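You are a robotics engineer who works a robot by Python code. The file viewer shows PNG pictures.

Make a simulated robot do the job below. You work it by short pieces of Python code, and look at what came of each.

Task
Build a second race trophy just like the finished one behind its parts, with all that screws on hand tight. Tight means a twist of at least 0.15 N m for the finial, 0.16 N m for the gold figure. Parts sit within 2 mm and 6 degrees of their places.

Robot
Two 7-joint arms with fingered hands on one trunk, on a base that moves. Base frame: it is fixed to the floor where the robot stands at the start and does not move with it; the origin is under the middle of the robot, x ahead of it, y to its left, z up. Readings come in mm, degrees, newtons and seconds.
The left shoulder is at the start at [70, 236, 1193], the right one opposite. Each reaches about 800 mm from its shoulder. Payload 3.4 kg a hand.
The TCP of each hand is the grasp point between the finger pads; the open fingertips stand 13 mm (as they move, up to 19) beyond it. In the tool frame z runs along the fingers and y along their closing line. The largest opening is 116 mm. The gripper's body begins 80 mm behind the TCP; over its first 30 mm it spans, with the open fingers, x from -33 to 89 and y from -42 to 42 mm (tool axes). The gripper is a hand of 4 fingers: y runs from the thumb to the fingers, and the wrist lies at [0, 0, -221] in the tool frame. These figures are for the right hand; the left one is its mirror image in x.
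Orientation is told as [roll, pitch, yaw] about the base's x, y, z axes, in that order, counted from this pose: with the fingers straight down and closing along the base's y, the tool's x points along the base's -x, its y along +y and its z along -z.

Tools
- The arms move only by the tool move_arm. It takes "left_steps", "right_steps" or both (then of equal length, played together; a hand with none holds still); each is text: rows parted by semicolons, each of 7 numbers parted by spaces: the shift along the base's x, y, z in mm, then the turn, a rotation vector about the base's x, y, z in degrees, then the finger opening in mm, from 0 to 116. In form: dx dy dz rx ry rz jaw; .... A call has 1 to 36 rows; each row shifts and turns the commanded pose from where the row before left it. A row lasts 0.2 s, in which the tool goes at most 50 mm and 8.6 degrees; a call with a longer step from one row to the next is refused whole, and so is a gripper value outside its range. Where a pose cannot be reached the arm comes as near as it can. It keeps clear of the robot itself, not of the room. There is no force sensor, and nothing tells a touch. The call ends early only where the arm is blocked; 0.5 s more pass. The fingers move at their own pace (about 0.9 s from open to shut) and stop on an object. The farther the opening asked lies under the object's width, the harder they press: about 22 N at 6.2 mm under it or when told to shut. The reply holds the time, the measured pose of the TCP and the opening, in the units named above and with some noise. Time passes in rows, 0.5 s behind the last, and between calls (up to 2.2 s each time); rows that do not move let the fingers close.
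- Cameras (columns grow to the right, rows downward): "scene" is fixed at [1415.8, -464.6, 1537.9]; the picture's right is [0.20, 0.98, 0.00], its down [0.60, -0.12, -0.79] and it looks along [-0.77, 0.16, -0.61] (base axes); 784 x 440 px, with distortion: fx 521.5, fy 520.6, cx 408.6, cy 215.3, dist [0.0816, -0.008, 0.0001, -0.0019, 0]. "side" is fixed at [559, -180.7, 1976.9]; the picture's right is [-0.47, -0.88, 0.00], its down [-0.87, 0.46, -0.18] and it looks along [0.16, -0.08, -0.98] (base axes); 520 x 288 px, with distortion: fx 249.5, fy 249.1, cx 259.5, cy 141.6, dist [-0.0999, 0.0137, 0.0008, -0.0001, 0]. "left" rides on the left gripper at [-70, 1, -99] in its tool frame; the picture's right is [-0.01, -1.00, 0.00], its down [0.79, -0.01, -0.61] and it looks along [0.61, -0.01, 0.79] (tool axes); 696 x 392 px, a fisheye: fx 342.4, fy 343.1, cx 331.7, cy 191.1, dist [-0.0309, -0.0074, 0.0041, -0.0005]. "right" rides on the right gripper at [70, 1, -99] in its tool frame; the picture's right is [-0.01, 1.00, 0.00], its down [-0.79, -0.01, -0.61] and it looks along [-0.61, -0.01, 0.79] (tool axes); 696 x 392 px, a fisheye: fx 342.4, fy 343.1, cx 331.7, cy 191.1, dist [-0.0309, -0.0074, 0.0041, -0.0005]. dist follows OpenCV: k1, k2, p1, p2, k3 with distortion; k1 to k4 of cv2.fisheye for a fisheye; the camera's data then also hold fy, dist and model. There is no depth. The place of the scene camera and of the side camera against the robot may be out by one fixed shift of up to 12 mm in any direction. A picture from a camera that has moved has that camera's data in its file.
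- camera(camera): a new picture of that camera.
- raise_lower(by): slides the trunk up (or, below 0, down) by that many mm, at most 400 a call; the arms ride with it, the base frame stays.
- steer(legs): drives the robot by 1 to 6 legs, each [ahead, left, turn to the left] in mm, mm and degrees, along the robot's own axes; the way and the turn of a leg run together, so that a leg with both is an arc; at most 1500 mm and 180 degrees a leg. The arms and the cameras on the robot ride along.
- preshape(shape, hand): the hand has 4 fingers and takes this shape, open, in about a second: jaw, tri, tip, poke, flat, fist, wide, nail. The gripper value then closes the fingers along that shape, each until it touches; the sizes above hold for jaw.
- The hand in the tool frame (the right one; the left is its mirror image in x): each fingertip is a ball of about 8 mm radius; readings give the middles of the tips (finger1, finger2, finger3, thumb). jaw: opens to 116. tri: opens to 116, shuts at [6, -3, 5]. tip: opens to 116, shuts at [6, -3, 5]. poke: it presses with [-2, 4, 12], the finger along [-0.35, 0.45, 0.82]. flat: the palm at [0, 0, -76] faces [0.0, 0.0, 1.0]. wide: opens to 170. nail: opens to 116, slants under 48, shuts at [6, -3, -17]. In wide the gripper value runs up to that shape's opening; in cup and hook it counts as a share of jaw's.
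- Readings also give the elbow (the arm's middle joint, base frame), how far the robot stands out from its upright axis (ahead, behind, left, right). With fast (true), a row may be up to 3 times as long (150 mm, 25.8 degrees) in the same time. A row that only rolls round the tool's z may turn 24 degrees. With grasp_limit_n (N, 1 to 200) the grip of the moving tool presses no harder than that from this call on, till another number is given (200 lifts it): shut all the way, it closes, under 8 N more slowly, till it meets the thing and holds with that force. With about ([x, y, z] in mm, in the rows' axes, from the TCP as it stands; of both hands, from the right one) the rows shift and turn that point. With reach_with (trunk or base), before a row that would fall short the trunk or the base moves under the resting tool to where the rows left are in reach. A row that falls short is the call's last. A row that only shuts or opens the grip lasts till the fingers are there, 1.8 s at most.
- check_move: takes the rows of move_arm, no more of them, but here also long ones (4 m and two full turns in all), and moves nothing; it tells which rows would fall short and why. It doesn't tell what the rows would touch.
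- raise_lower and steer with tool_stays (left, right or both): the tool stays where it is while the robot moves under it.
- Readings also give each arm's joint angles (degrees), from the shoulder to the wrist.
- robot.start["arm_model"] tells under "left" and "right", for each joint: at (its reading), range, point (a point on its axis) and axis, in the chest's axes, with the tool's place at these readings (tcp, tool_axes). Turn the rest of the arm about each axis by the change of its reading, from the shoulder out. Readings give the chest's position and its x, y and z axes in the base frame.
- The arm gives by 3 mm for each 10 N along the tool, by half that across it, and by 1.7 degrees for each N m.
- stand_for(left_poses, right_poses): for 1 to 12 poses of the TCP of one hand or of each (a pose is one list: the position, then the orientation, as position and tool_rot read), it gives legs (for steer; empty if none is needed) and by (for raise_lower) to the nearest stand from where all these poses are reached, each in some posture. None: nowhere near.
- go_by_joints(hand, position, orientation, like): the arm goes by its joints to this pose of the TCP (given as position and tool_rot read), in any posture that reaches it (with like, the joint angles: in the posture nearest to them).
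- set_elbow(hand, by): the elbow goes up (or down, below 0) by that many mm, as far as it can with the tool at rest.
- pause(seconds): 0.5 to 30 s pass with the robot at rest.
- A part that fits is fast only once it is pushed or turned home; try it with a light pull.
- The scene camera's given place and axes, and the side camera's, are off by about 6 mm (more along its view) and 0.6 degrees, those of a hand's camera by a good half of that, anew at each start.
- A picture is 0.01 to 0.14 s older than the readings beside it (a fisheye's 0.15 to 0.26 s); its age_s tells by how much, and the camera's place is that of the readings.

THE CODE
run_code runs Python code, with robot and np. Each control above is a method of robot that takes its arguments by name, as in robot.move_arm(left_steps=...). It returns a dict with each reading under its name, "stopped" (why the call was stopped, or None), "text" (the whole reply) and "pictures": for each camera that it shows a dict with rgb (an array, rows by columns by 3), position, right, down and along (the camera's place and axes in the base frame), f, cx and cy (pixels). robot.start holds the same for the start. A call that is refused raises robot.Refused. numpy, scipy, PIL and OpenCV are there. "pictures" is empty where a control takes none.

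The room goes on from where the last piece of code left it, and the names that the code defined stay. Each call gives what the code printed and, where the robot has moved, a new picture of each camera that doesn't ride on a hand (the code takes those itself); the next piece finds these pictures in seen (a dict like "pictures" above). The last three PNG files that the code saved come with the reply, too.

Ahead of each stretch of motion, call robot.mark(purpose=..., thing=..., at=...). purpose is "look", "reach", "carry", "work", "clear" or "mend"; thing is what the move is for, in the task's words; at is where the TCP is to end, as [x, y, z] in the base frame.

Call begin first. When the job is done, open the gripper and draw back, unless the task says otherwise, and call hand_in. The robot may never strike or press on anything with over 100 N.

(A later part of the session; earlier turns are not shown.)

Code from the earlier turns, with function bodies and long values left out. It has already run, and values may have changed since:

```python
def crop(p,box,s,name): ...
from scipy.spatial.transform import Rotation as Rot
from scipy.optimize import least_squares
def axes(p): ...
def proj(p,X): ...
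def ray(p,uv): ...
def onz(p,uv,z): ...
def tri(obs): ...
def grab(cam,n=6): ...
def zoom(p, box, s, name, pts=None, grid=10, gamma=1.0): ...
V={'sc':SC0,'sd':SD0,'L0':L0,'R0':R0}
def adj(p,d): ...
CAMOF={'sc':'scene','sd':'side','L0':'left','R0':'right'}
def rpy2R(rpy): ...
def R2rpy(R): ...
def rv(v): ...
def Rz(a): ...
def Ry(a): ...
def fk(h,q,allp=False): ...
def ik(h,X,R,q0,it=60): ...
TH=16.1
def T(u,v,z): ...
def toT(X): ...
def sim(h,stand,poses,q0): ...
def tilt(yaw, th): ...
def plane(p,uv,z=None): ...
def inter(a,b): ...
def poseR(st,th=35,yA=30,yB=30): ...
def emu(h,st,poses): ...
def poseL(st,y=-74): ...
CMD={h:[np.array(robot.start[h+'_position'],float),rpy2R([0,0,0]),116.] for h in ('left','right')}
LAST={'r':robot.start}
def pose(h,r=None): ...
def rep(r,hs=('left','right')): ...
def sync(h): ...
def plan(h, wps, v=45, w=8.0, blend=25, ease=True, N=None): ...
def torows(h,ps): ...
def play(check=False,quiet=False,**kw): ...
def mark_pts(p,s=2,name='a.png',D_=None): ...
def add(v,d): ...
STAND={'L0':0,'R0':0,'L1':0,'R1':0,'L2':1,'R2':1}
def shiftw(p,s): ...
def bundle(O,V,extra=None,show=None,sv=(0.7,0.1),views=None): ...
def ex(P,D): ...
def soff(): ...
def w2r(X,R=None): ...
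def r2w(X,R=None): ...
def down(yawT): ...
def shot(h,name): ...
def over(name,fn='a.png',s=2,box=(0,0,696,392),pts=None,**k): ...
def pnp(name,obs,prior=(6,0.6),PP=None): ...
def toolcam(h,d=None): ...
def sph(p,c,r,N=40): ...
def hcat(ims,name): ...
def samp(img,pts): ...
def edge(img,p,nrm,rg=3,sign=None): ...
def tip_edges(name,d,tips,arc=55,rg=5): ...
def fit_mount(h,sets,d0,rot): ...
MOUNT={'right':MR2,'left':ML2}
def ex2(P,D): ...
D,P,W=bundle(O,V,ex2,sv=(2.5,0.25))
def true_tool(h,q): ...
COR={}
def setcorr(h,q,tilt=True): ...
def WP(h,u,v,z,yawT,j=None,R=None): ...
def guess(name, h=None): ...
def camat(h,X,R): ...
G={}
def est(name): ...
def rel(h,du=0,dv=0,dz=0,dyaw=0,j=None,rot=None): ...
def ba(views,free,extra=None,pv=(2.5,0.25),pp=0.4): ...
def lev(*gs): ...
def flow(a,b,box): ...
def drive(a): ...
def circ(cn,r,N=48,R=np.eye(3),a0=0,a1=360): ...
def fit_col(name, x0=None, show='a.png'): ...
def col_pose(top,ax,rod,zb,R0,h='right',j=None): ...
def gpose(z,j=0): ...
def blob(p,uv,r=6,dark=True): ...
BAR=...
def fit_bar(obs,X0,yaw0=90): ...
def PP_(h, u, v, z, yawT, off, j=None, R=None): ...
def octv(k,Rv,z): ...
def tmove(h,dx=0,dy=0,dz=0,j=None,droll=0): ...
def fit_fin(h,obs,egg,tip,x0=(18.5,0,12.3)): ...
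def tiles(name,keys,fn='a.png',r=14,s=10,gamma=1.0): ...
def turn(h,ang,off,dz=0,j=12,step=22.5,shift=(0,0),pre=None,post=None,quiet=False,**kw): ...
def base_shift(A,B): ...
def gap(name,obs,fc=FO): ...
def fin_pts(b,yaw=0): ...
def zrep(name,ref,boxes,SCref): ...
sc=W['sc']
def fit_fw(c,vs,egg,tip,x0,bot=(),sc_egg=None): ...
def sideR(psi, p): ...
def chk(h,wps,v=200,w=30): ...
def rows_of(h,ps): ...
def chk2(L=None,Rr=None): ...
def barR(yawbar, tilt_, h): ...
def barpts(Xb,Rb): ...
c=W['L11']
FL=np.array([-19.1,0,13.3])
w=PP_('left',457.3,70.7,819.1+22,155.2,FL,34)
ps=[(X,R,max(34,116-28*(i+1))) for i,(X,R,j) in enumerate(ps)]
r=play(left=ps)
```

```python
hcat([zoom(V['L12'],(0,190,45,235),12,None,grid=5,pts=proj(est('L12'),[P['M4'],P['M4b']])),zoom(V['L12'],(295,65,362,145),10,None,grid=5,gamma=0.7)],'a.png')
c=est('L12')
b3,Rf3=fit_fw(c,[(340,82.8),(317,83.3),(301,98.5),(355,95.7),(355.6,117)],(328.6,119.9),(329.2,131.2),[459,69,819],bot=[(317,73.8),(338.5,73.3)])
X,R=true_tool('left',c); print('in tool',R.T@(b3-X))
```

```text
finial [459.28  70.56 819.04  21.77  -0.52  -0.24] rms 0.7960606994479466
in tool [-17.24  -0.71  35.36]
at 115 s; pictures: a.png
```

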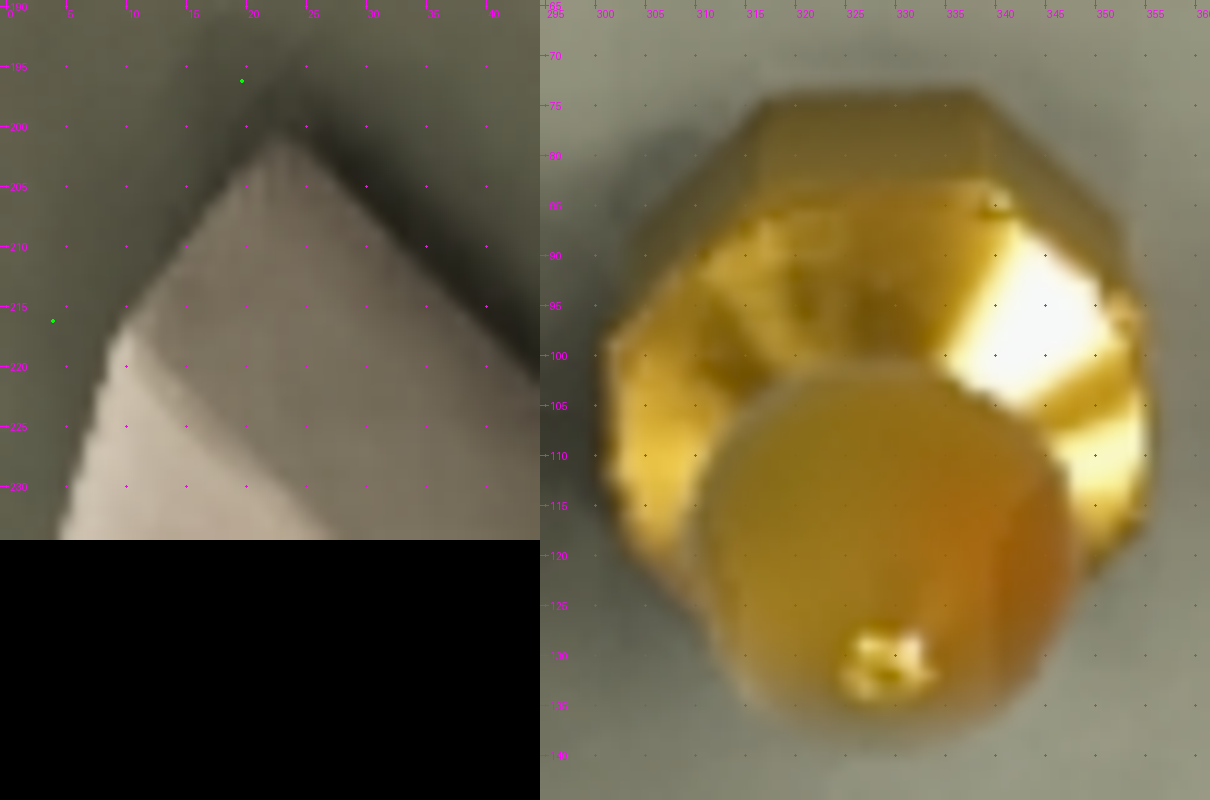

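```python
w=tmove('left',1.9,-0.7,21.8,j=32,droll=0.8)
ps=plan('left',[w],v=11,N=3)
robot.mark(purpose='reach',thing='finial',at=[float(a) for a in w[0]])
r=play(left=ps); print(r['left_fingertips'])
shot('left','L13'); G['L13']=guess('L13')
zoom(V['L13'],(265,85,395,190),9,'b.png',grid=5,gamma=0.7,pts=proj(toolcam('left',MOUNT['left']),r['left_fingertips']))
SC6=grab('scene',6); zoom(SC6,(565,135,620,180),14,'a.png',grid=5)
```

```text
t 115.8 stopped None
left T [476.56  60.83 837.3 ] rot [-0.3, 0.1, 171.4] open 31.3 q [78.3, 79.9, -104.2, 119.8, -105.7, 68.8, 108.8] | meas-cmd [ 0.77 -2.8   1.81] [-0.06 -0.01 -0.3 ]
[[-19.1, 24.0, 4.3], [19.1, 24.2, 5.3], [19.0, -23.9, 5.2], [-18.2, -24.6, 4.4]]
L13 cam in tool [-69.91  -1.14 -98.12] axes [[-0.0106, -0.9999, -0.0004], [0.7945, -0.0082, -0.6073], [0.6072, -0.0068, 0.7945]]
at 116 s; pictures: scene, side, b.png, a.png
```

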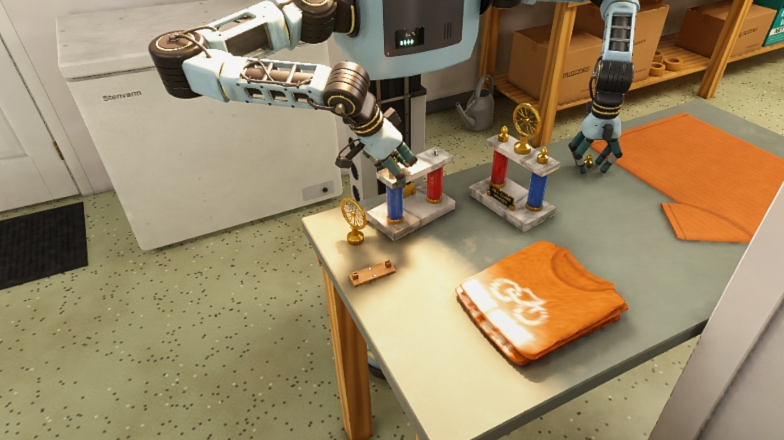

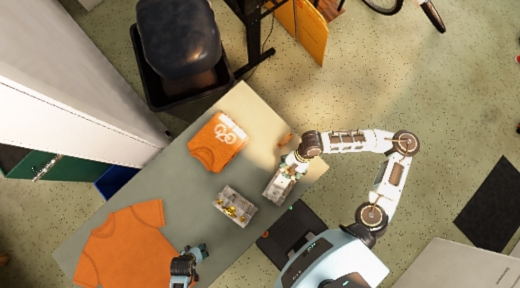

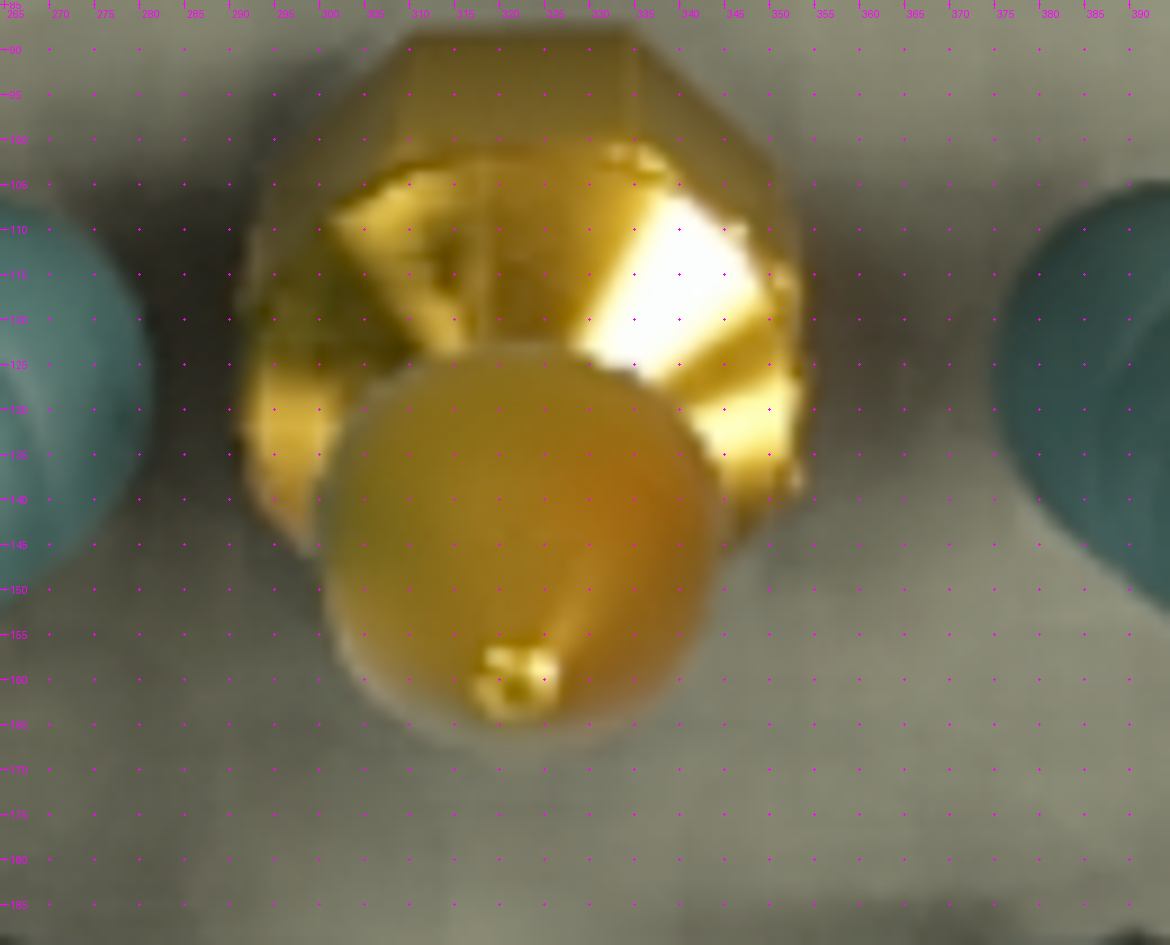

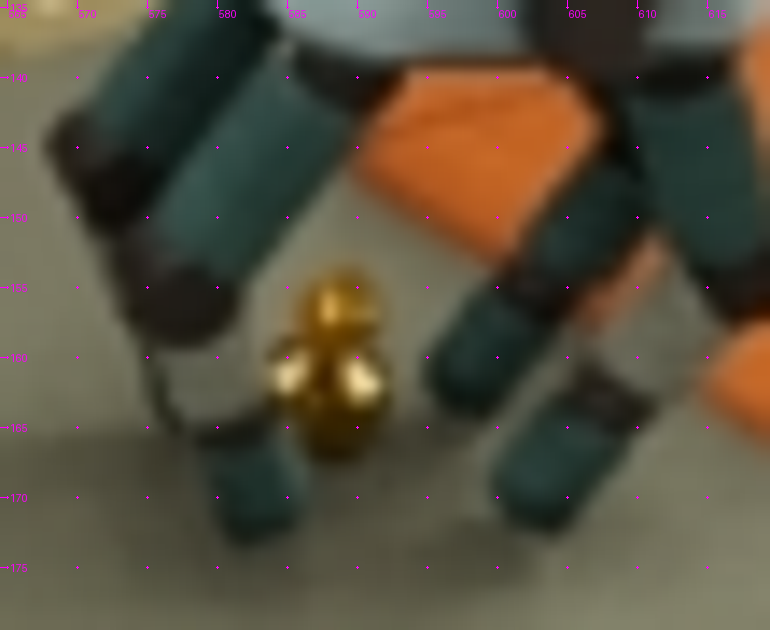

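```python
c=est('L13')
b3,Rf3=fit_fw(c,[(335.3,100.3),(308.7,101),(290.8,118),(353.8,115.5),(354.2,139.5),(291.7,140.5)],(322.3,145.3),(322,160.3),[459,69,819],bot=[(310,88.2),(334.5,87.8)])
X,R=true_tool('left',c); print('in tool',R.T@(b3-X),R2rpy(Rz(-TH)@R))
tc=toolcam('left',MOUNT['left']); print(proj(tc,LAST['r']['left_fingertips']))
tp=LAST['r']['left_fingertips']
zoom(V['L13'],(220,85,440,250),6,'b.png',grid=10,gamma=0.7,pts=proj(tc,np.vstack([sph(tc,np.array(t,float),8,24) for t in tp])))
for k in ('R31','R32'):
    print(k,V[k]['tcp'][0], toT(true_tool('right',est(k))[0]))
```

```text
finial [459.29  68.88 818.38  21.83  -0.75  -0.25] rms 0.9126052054327725
in tool [-18.48   1.38  14.23] [ -0.  -0. 156.]
[[257.89 126.54]
 [268.93 208.69]
 [385.2  208.18]
 [396.85 128.04]]
Traceback (most recent call last):
  File "code110", line 8, in <module>
    print(k,V[k]['tcp'][0], toT(true_tool('right',est(k))[0]))
                                                  ~~~^^^
  File "code20", line 23, in est
    def est(name): return G[name] if name in G else W[name]
                                                    ~^^^^^^
KeyError: 'R31'
at 116 s; pictures: b.png
```

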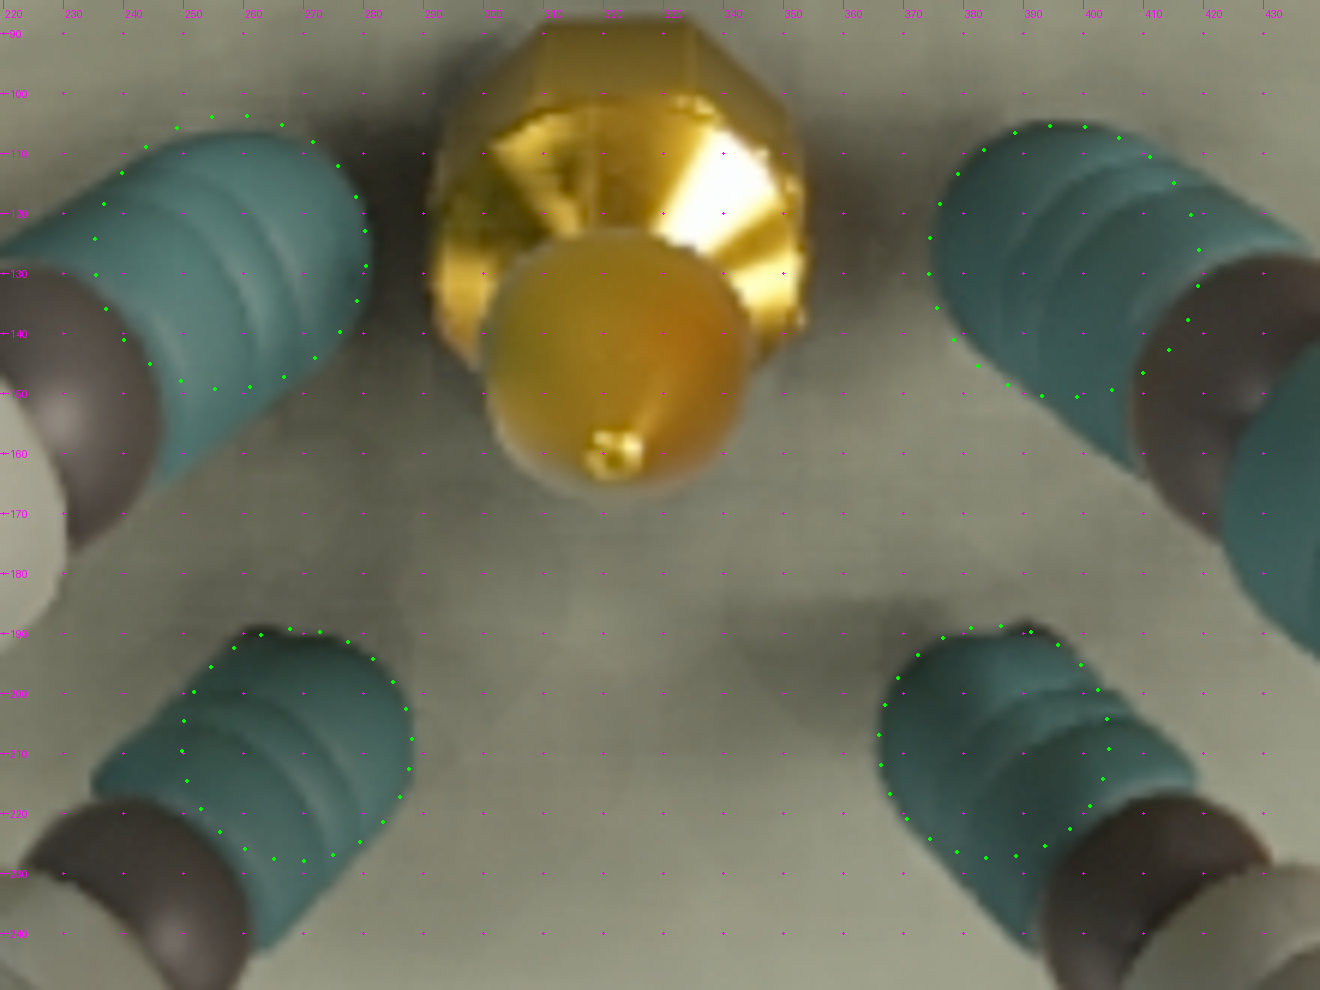

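```python
w=tmove('left',0,1.1,1.9,j=29)
r=play(left=[w,(w[0],w[1],4)],grasp_limit_n=200); print(r['left_fingertips'])
shot('left','L14'); G['L14']=guess('L14')
zoom(V['L14'],(265,85,395,190),9,'b.png',grid=5,gamma=0.7)
```

```text
t 117.0 stopped None
left T [476.37  60.16 834.7 ] rot [-0.3, 0.1, 171.4] open 15.5 q [78.0, 79.7, -104.3, 119.8, -106.0, 68.6, 109.1] | meas-cmd [ 1.03 -2.48  1.12] [-0.06 -0.01 -0.3 ]
[[-19.3, 18.5, 4.7], [19.5, 12.0, 4.6], [18.8, -11.0, 4.1], [-19.6, -16.5, 4.7]]
L14 cam in tool [-69.67   0.44 -97.63] axes [[-0.0116, -0.9999, -0.0002], [0.7957, -0.0091, -0.6056], [0.6056, -0.0072, 0.7958]]
at 117 s; pictures: scene, side, b.png
```

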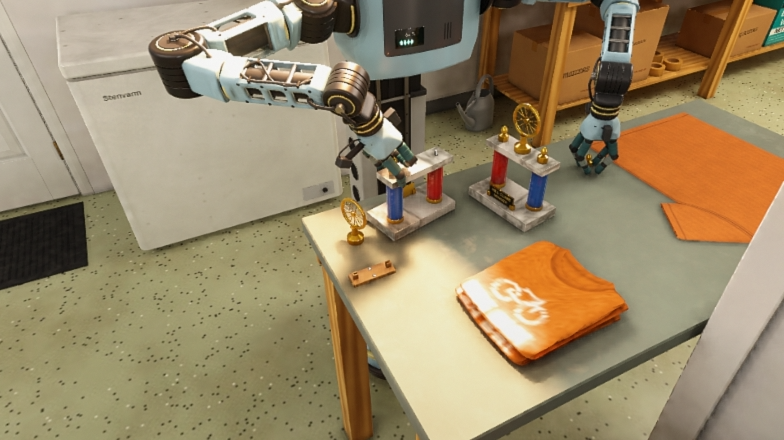

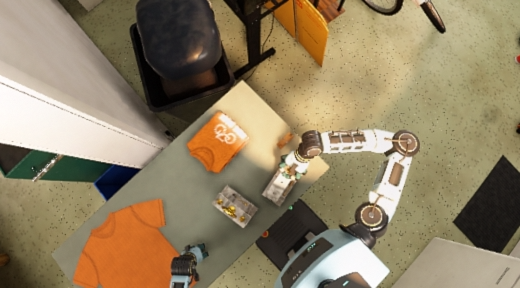

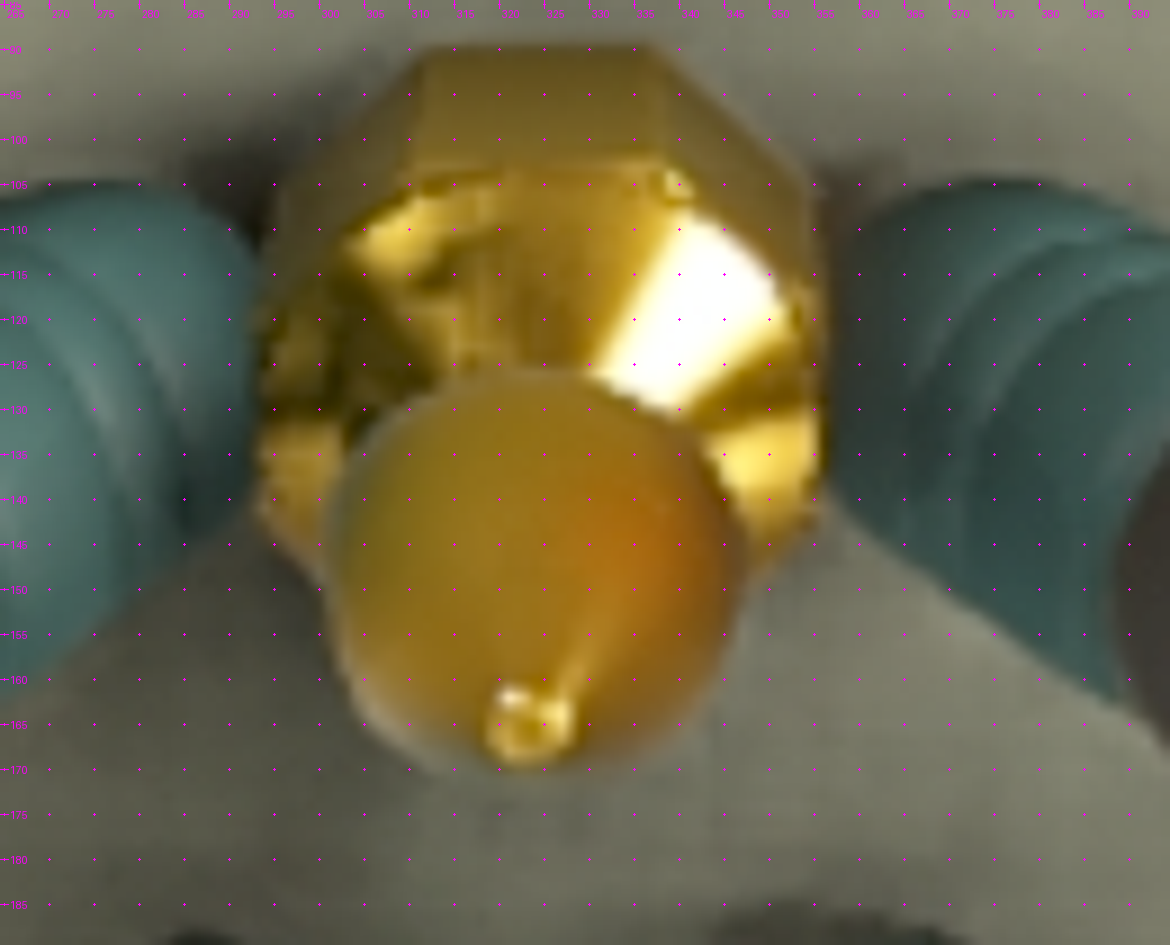

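```python
r=robot.camera(camera='left'); print(r['text'][:1500])
A=np.array([430.9,-353.0])
FL=np.array([-18.7,0.5,12.5])
wps=[rel('left',dz=45),PP_('left',440,0,1040,140,FL,4),PP_('left',425,-90,1088,120,FL,4),PP_('left',425,-270,1088,75,FL,4),PP_('left',*A,1040,57,FL,4),PP_('left',*A,990,55,FL,4)]
ps=plan('left',wps,v=42,w=8,blend=40)
for X,R,j in ps: print(toT(X-COR['left'][0]).round(0),R2rpy(Rz(-TH)@R).round(0))
play(left=ps,check=True)
def turnposes(X,R,ang,off,dz=0,j=4,step=8.5):
    N=int(np.ceil(abs(ang)/step-1e-6)); c=X+R@off
    return [(c+[0,0,dz*(i+1)/N]-Rz(ang*(i+1)/N)@R@off,Rz(ang*(i+1)/N)@R,j) for i in range(N)]
w=PP_('left',*A,957.3,55,FL,4)
chk2([wps[2],wps[4],w]+turnposes(w[0],w[1],-225,FL,step=22.5))
```

```text
taken
[476.  62. 851.] [ -0.   0. 156.]
[474.  54. 890.] [ -0.   0. 154.]
[470.  40. 927.] [ -0.   0. 151.]
[465.  25. 964.] [ -0.   0. 148.]
[ 461.   10. 1001.] [ -0.   0. 144.]
[ 456.   -8. 1036.] [ -0.  -0. 141.]
[ 450.  -34. 1062.] [ -0.  -0. 135.]
[ 443.  -68. 1081.] [ -0.  -0. 128.]
[ 437. -103. 1095.] [ -0.  -0. 120.]
[ 433. -135. 1100.] [ -0.  -0. 112.]
[ 430. -166. 1100.] [ -0.  -0. 105.]
[ 428. -197. 1100.] [-0. -0. 97.]
[ 425. -229. 1100.] [-0. -0. 89.]
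[ 423. -260. 1100.] [-0. -0. 82.]
[ 421. -292. 1094.] [-0. -0. 74.]
[ 421. -326. 1078.] [-0. -0. 66.]
[ 421. -354. 1054.] [-0. -0. 59.]
[ 421. -369. 1023.] [-0. -0. 55.]
[ 421. -369. 1002.] [-0. -0. 55.]
19 rows: every row is in reach
left fingertips at the last pose, as now bent (base frame): [[494.0, -215.0, 1001.0], [489.0, -254.0, 1002.0], [510.0, -261.0, 1002.0], [528.0, -227.0, 1002.0]]
every row is in reach
left fingertips at the last pose, as now bent (base frame): [[520.0, -238.0, 969.0], [551.0, -214.0, 969.0], [541.0, -194.0, 969.0], [504.0, -206.0, 970.0]]
at 117 s; pictures: scene, side
```

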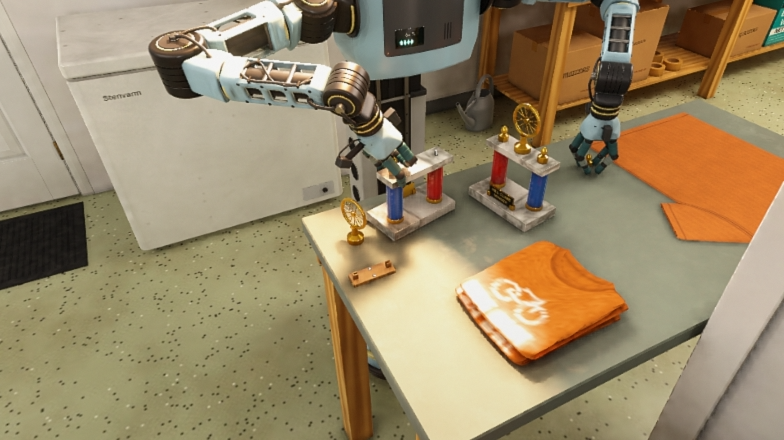

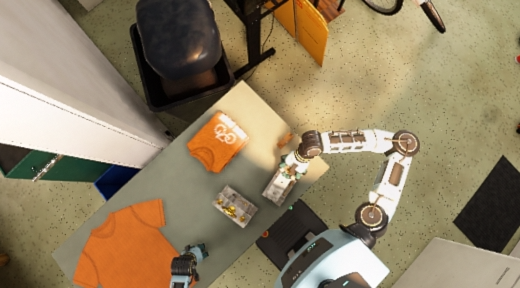

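```python
r=robot.pause(seconds=0.5); rep(r); print(r['left_fingertips'],r['right_fingertips'])
shot('left','L15'); G['L15']=guess('L15')
zoom(V['L15'],(220,85,440,250),6,'b.png',grid=10,gamma=0.7)
```

```text
t 117.5 stopped None
left T [476.24  60.09 834.5 ] rot [-0.3, 0.1, 171.4] open 14.2 q [78.0, 79.7, -104.3, 119.8, -106.0, 68.5, 109.2] | meas-cmd [ 0.9  -2.55  0.92] [-0.06 -0.01 -0.3 ]
right T [ 452.29 -450.91  964.4 ] rot [-0.1, -27.9, 116.7] open 36.8 q [57.3, 77.5, -62.7, 129.2, 103.9, -73.2, -144.1] | meas-cmd [ 0.66 -4.65  3.  ] [-0.18 -0.09 -0.25]
[[-18.5, 17.0, 4.6], [18.2, 5.1, 0.9], [18.8, -5.0, 1.1], [-18.5, -14.1, 2.7]] [[19.3, 31.8, 4.9], [-19.2, 4.2, -1.4], [-19.2, -6.0, -1.7], [18.1, -29.5, 4.3]]
L15 cam in tool [-69.59   0.33 -97.62] axes [[-0.0116, -0.9999, -0.0002], [0.7955, -0.0091, -0.6058], [0.6058, -0.0072, 0.7956]]
at 117 s; pictures: scene, side, b.png
```

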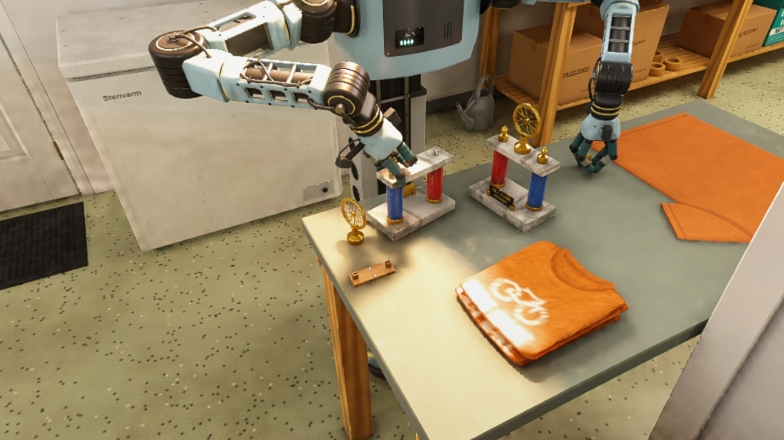

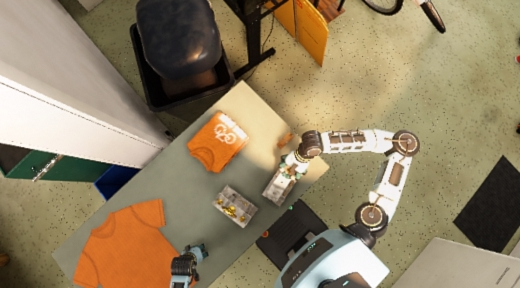

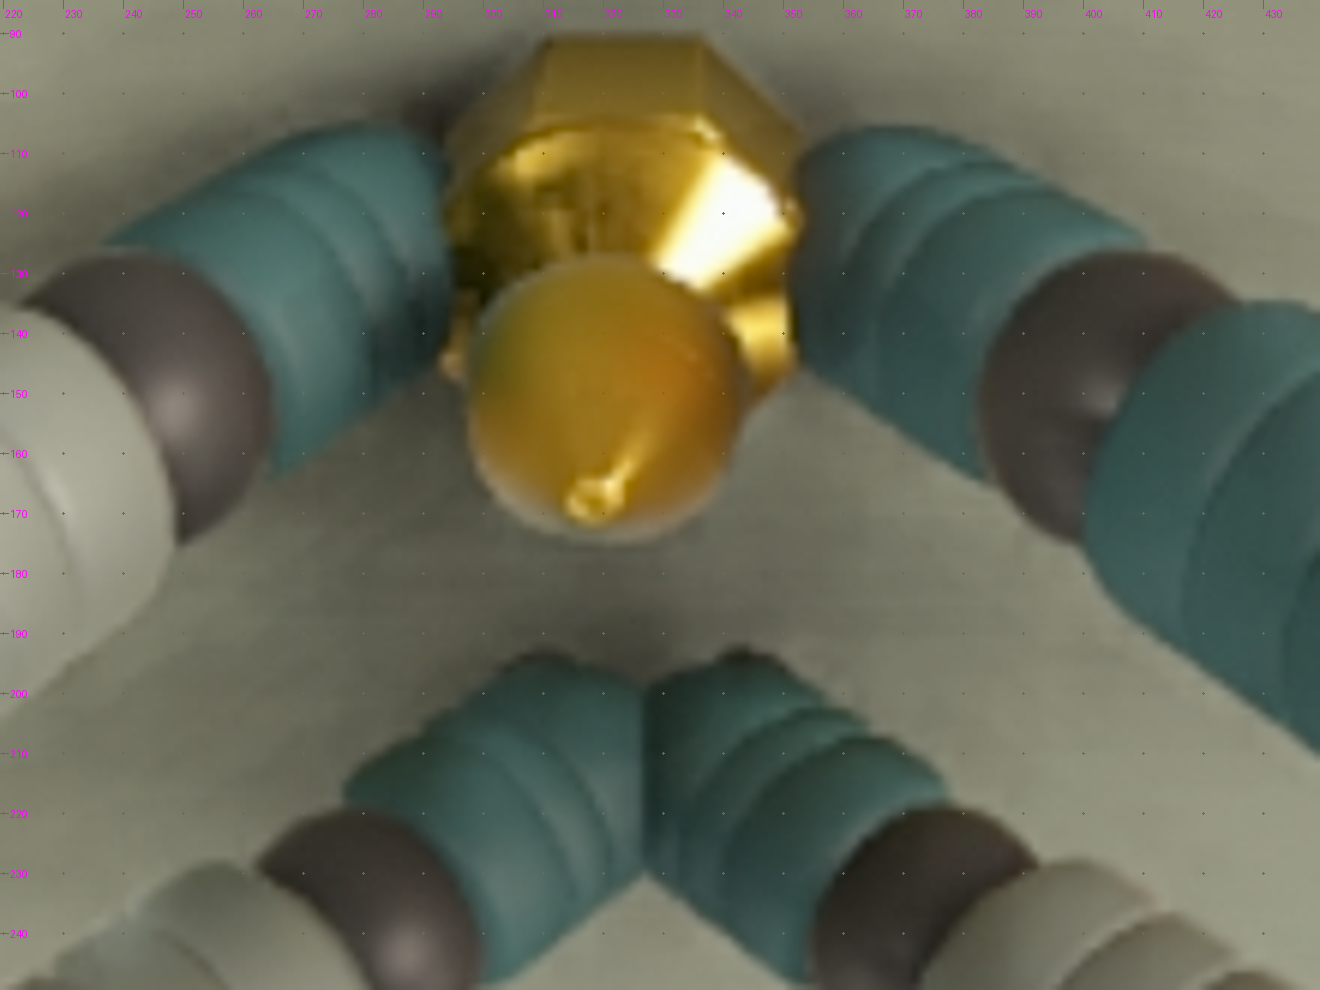

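```python
robot.mark(purpose='carry',thing='finial',at=[float(a) for a in ps[-1][0]])
r=play(left=ps); print(r['left_fingertips'])
shot('left','L16'); G['L16']=guess('L16')
Xb,Rb=T(442.3,-406.8,957.2),Rz(TH+101.8)
over('L16','a.png',pts=barpts(Xb,Rb)+[P[k] for k in ('tab1','M1','M2','Mt1','Mt2','mhub')])
SC7=grab('scene',6); zoom(SC7,(360,90,510,240),6,'b.png')
```

```text
t 121.8 stopped None
left T [ 420.2  -370.25 1007.  ] rot [0.2, -0.5, 70.6] open 14.1 q [98.1, -1.1, -90.1, 100.0, -82.4, 88.7, 65.8] | meas-cmd [ 0.58 -2.65  1.62] [ 0.2   0.16 -0.1 ]
[[-18.5, 17.0, 4.6], [18.2, 5.1, 0.9], [18.8, -5.0, 1.1], [-18.9, -13.4, 4.1]]
L16 cam in tool [-70.3    0.94 -98.19] axes [[-0.0098, -0.9999, -0.0027], [0.7941, -0.0062, -0.6077], [0.6077, -0.0081, 0.7942]]
at 122 s; pictures: scene, side, a.png, b.png
```

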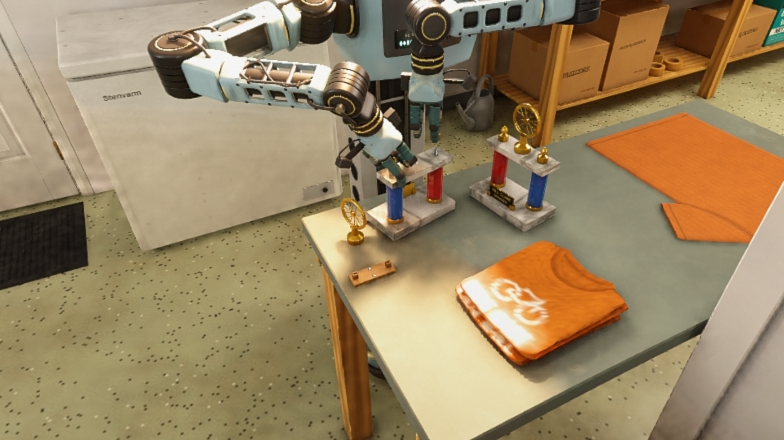

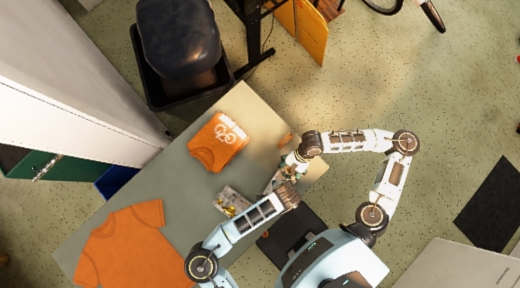

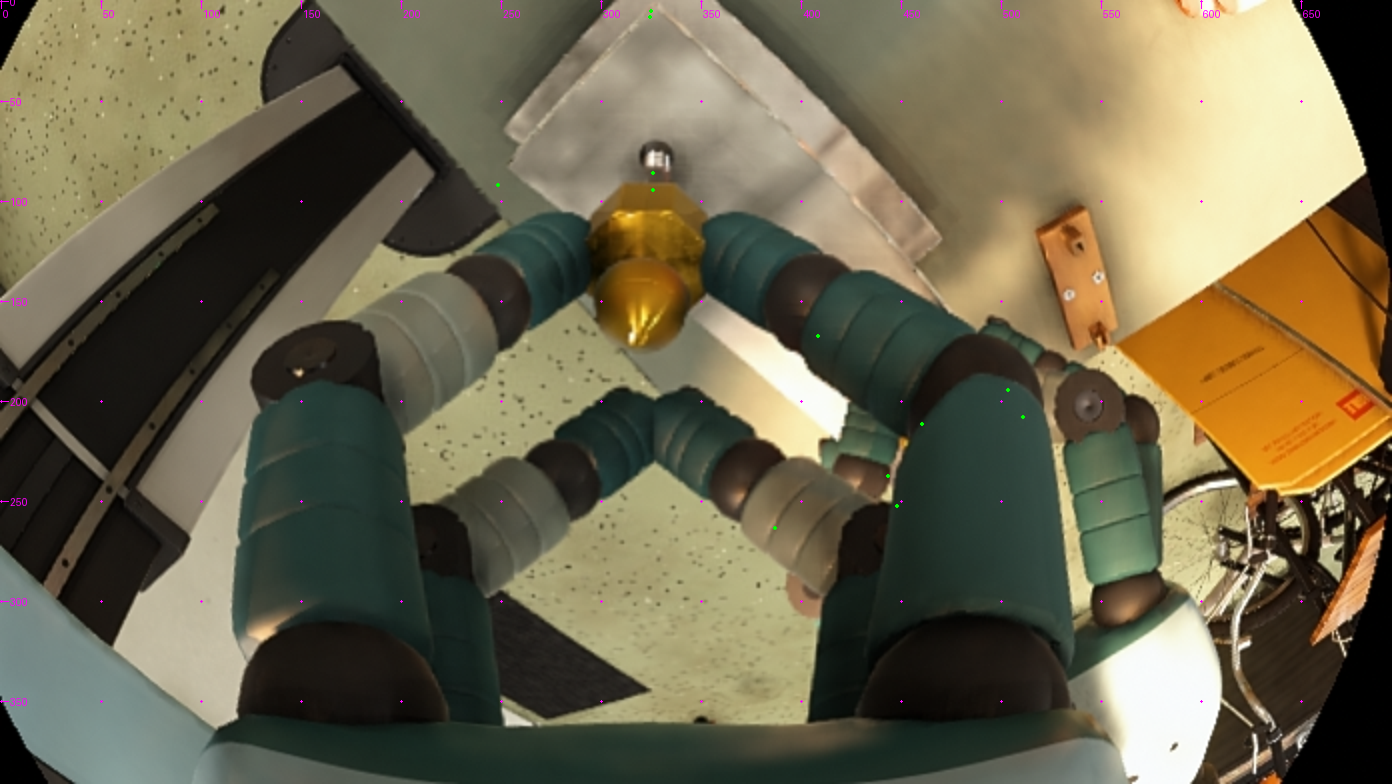

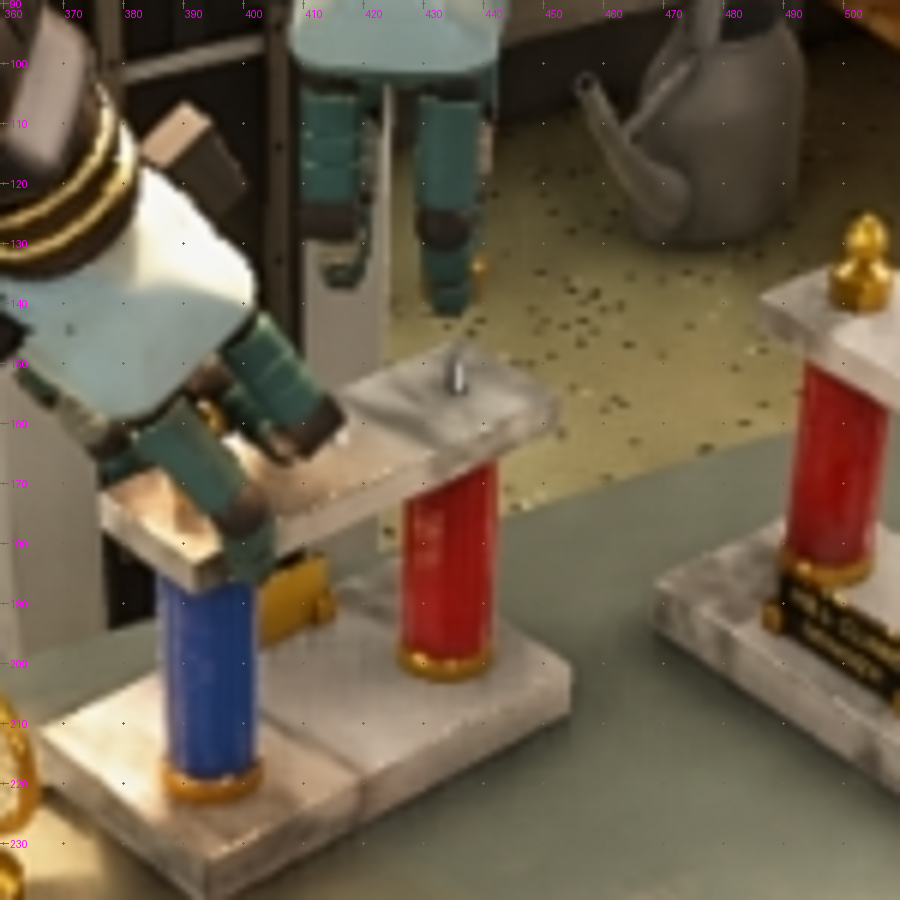

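```python
zoom(V['L16'],(285,60,365,185),10,'a.png',grid=5,gamma=0.6)
hcat([zoom(V['L16'],bx,10,None,grid=5) for bx in [(240,50,275,95),(312,0,347,25),(450,105,485,135)]],'b.png')
hcat([zoom(V['L16'],bx,10,None,grid=5,pts=proj(est('L16'),[P[k] for k in ('scr','scr2','h1','h2','h3','h4')])) for bx in [(510,95,570,185)]],'c.png')
```

```text
at 122 s; pictures: a.png, b.png, c.png
```

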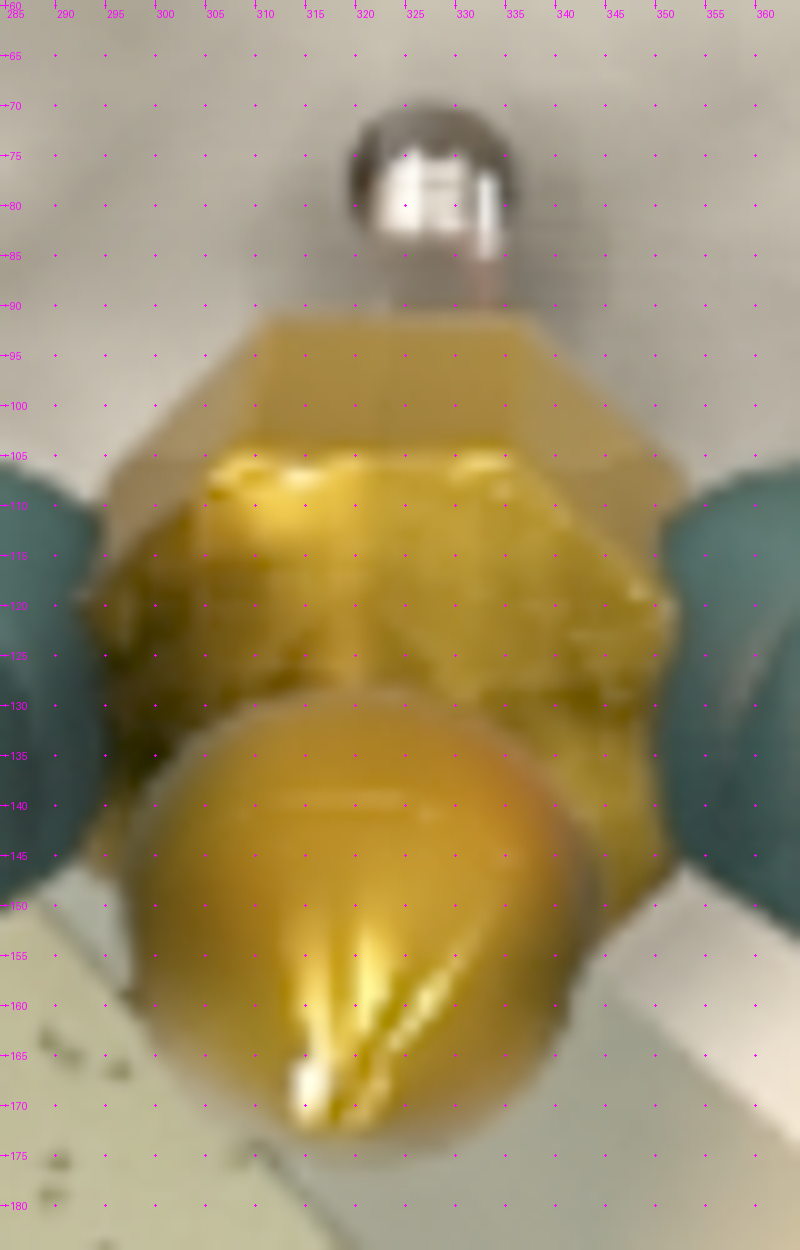

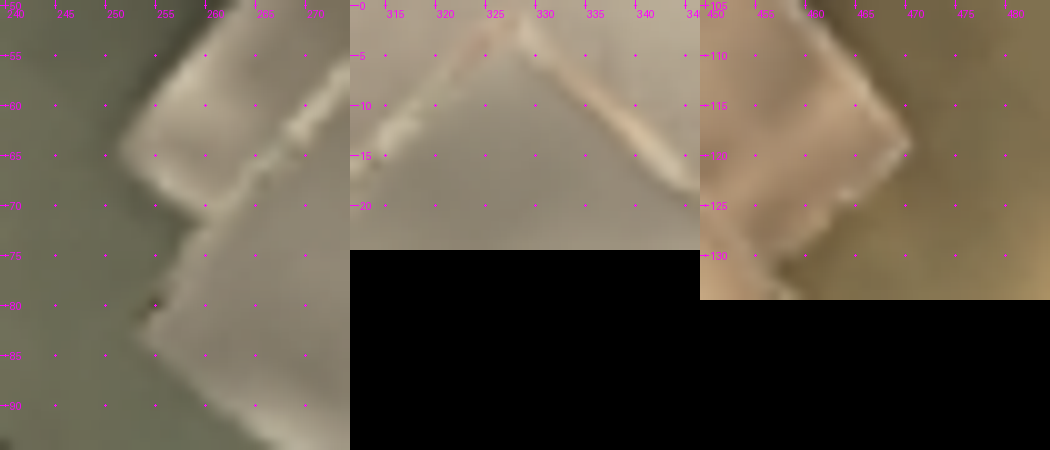

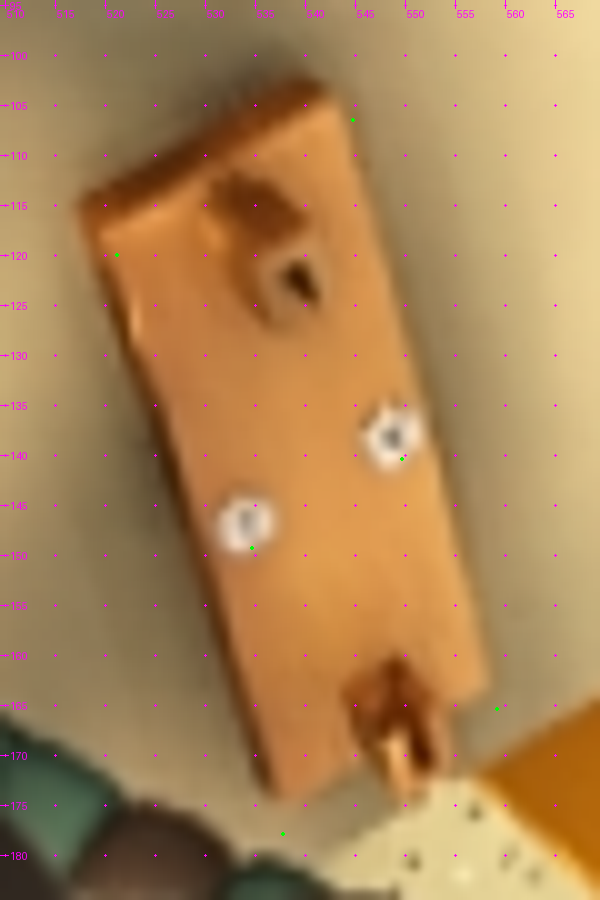

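```python
c0=np.array([455.0,-406.2]); 
BASE={k:np.array([toT(P[k])[1]-c0[1],-(toT(P[k])[0]-c0[0]),toT(P[k])[2]]) for k in ('B1','B2','B3','B4','rAt','rBt')}
print(BASE)
def tw(x,p): return T(x[0],x[1],0)+Rz(TH+x[2])@np.array(p,float)
def fit_all(obs,x0,pv=(5,0.35),ptr=(3,3,2)):
    # obs: {view:{name:px}}; 'sc' is the fixed scene camera
    vs=[v for v in obs if v!='sc']; base={v:est(v) for v in vs}
    def un(x):
        C={v:adj(base[v],x[6+6*i:12+6*i]) for i,v in enumerate(vs)}; C['sc']=sc
        Q={k:tw(x[:3],p) for k,p in BASE.items()}; Q.update({k:tw(x[:3]+x[3:6],np.array(p,float)+[0,0,957.3]) for k,p in BAR.items()})
        return C,Q
    def f(x):
        C,Q=un(x); r=[x[6:]/np.tile(np.repeat(pv,3),len(vs)),x[3:6]/[0.7,0.7,0.5],(x[:3]-x0)/np.array(ptr)]
        for v,d in obs.items():
            for k,uv in d.items(): r.append((proj(C[v],Q[k] if k in Q else P[k])[0]-uv)/0.5)
        return np.concatenate(r)
    s=least_squares(f,np.r_[x0,np.zeros(3+6*len(vs))],loss='soft_l1',f_scale=2); C,Q=un(s.x)
    print('trophy',s.x[:3],'bar off',s.x[3:6],'rodA',toT(Q['rAt']),'rodB',toT(Q['rBt']),'stud',toT(Q['st']))
    for v in obs:
        print(v,{k:(proj(C[v],Q[k] if k in Q else P[k])[0]-uv).round(1).tolist() for k,uv in obs[v].items()})
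    for v in vs:
        W[v]=C[v]; G.pop(v,None); X,R=true_tool(CAMOF[v],C[v]); print(v,'d',toT(C[v]['position']-base[v]['position']),'TCP',toT(X),R2rpy(Rz(-TH)@R))
    return s.x,Q
SCO={'B1':(363.8,211),'B4':(394,232),'B3':(454.5,200),'c--':(393,182.5),'c-+':(375.6,170.8),'c+-':(453.2,155.2),'c++':(435,146.3),'rAt':(435.3,149.6)}
xt,Q=fit_all({'sc':SCO,'L16':{'B2':(251.2,64.3),'B4':(470.7,118.8),'c++':(253.3,83),'c+-':(328,1.5),'hF':(327.6,78.3),'rAt':(328.5,89.3),'scr':(534.1,146.9),'scr2':(548.8,138.2),'h1':(519.3,118),'h2':(543.3,104.3),'h3':(558.7,163.5),'h4':(537,175.3)}},[442.3,-406.8,101.8])
c=W['L16']
b3,Rf3=fit_fw(c,[(335.7,104.5),(308.5,104.5),(291.5,119.5),(352.5,120.5),(353,146.3),(292,145.5)],(320.6,152.3),(317.8,168.5),[431,-353,992],bot=[(311,91),(337,91),(295.7,106.5),(353.5,107)])
X,R=true_tool('left',c); print('in tool',R.T@(b3-X),'axis in tool',R.T@Rf3[:,2],'rod in tool',R.T@(Q['rAt']-X))
```

```text
{'B1': array([-86.31,  59.88, 842.41]), 'B2': array([ 86.46,  59.23, 842.71]), 'B3': array([ 86.43, -36.45, 842.7 ]), 'B4': array([-86.05, -35.28, 842.29]), 'rAt': array([ 55.24,  -0.66, 968.  ]), 'rBt': array([-54.37,   0.68, 968.  ])}
trophy [ 442.3  -407.96  102.79] bar off [ 0.52  1.44 -1.  ] rodA [ 430.72 -353.94  968.  ] rodB [ 453.67 -461.13  968.  ] stud [ 442.81 -406.52  967.3 ]
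sc {'B1': [1.9, 0.0], 'B4': [-0.2, 0.6], 'B3': [0.0, 0.3], 'c--': [-0.7, 0.5], 'c-+': [0.5, 0.7], 'c+-': [-0.3, 0.0], 'c++': [1.2, -1.0], 'rAt': [-0.3, 0.1]}
L16 {'B2': [0.0, 0.3], 'B4': [-0.4, 0.2], 'c++': [-0.9, 0.3], 'c+-': [-0.1, 0.5], 'hF': [1.0, -0.4], 'rAt': [0.0, -0.5], 'scr': [-0.3, -0.0], 'scr2': [-0.1, 0.0], 'h1': [1.1, -0.5], 'h2': [0.6, 0.1], 'h3': [-0.5, -0.2], 'h4': [-0.1, 0.2]}
L16 d [-1.01 -1.01  5.25] TCP [ 419.33 -369.64 1007.87] [ 0.33  0.09 55.32]
finial [ 428.84 -354.17  995.28   10.18   -0.36   -2.41] rms 1.6903458860450786
in tool [-18.16   0.92  12.57] axis in tool [ 0.03  0.04 -1.  ] rod in tool [-19.45  -0.66  39.84]
at 122 s; pictures: none, as the robot has not moved
```

```python
setcorr('left',W['L16']); FL=R.T@(b3-X)
RA=toT(Q['rAt'])[:2]
w=PP_('left',*RA,971.5,55,FL,4)
ps=plan('left',[w],v=12,N=3)
r=play(left=ps); 
shot('left','L17'); G['L17']=guess('L17')
over('L17','a.png',pts=list(Q.values())+[P[k] for k in ('scr','scr2')])
tilesQ=lambda name,keys,fn='b.png',r=12,s=10,gamma=1.0:(P.update({'_'+k:Q[k] for k in Q}),tiles(name,['_'+k if k in Q else k for k in keys],fn,r,s,gamma))
tilesQ('L17',['B2','B3','B4','c++','c+-','st','scr','scr2']);
```

```text
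true TCP [ 419.33 -369.64 1007.87] rot(T) [ 0.33  0.09 55.32] cmd-true [ 0.3   2.05 -2.49] [ 0.17 -0.54 -0.72]
t 122.8 stopped None
left T [ 420.38 -369.99  982.5 ] rot [-0.3, -0.6, 70.2] open 14.2 q [96.2, -1.0, -93.0, 100.3, -85.1, 86.2, 65.4] | meas-cmd [-0.97 -2.7   0.92] [ 0.15 -0.01 -0.18]
L17 cam in tool [-72.82  -0.61 -99.14] axes [[-0.0094, -1.0, 0.0009], [0.7944, -0.008, -0.6073], [0.6073, -0.005, 0.7944]]
at 123 s; pictures: scene, side, a.png, b.png
```

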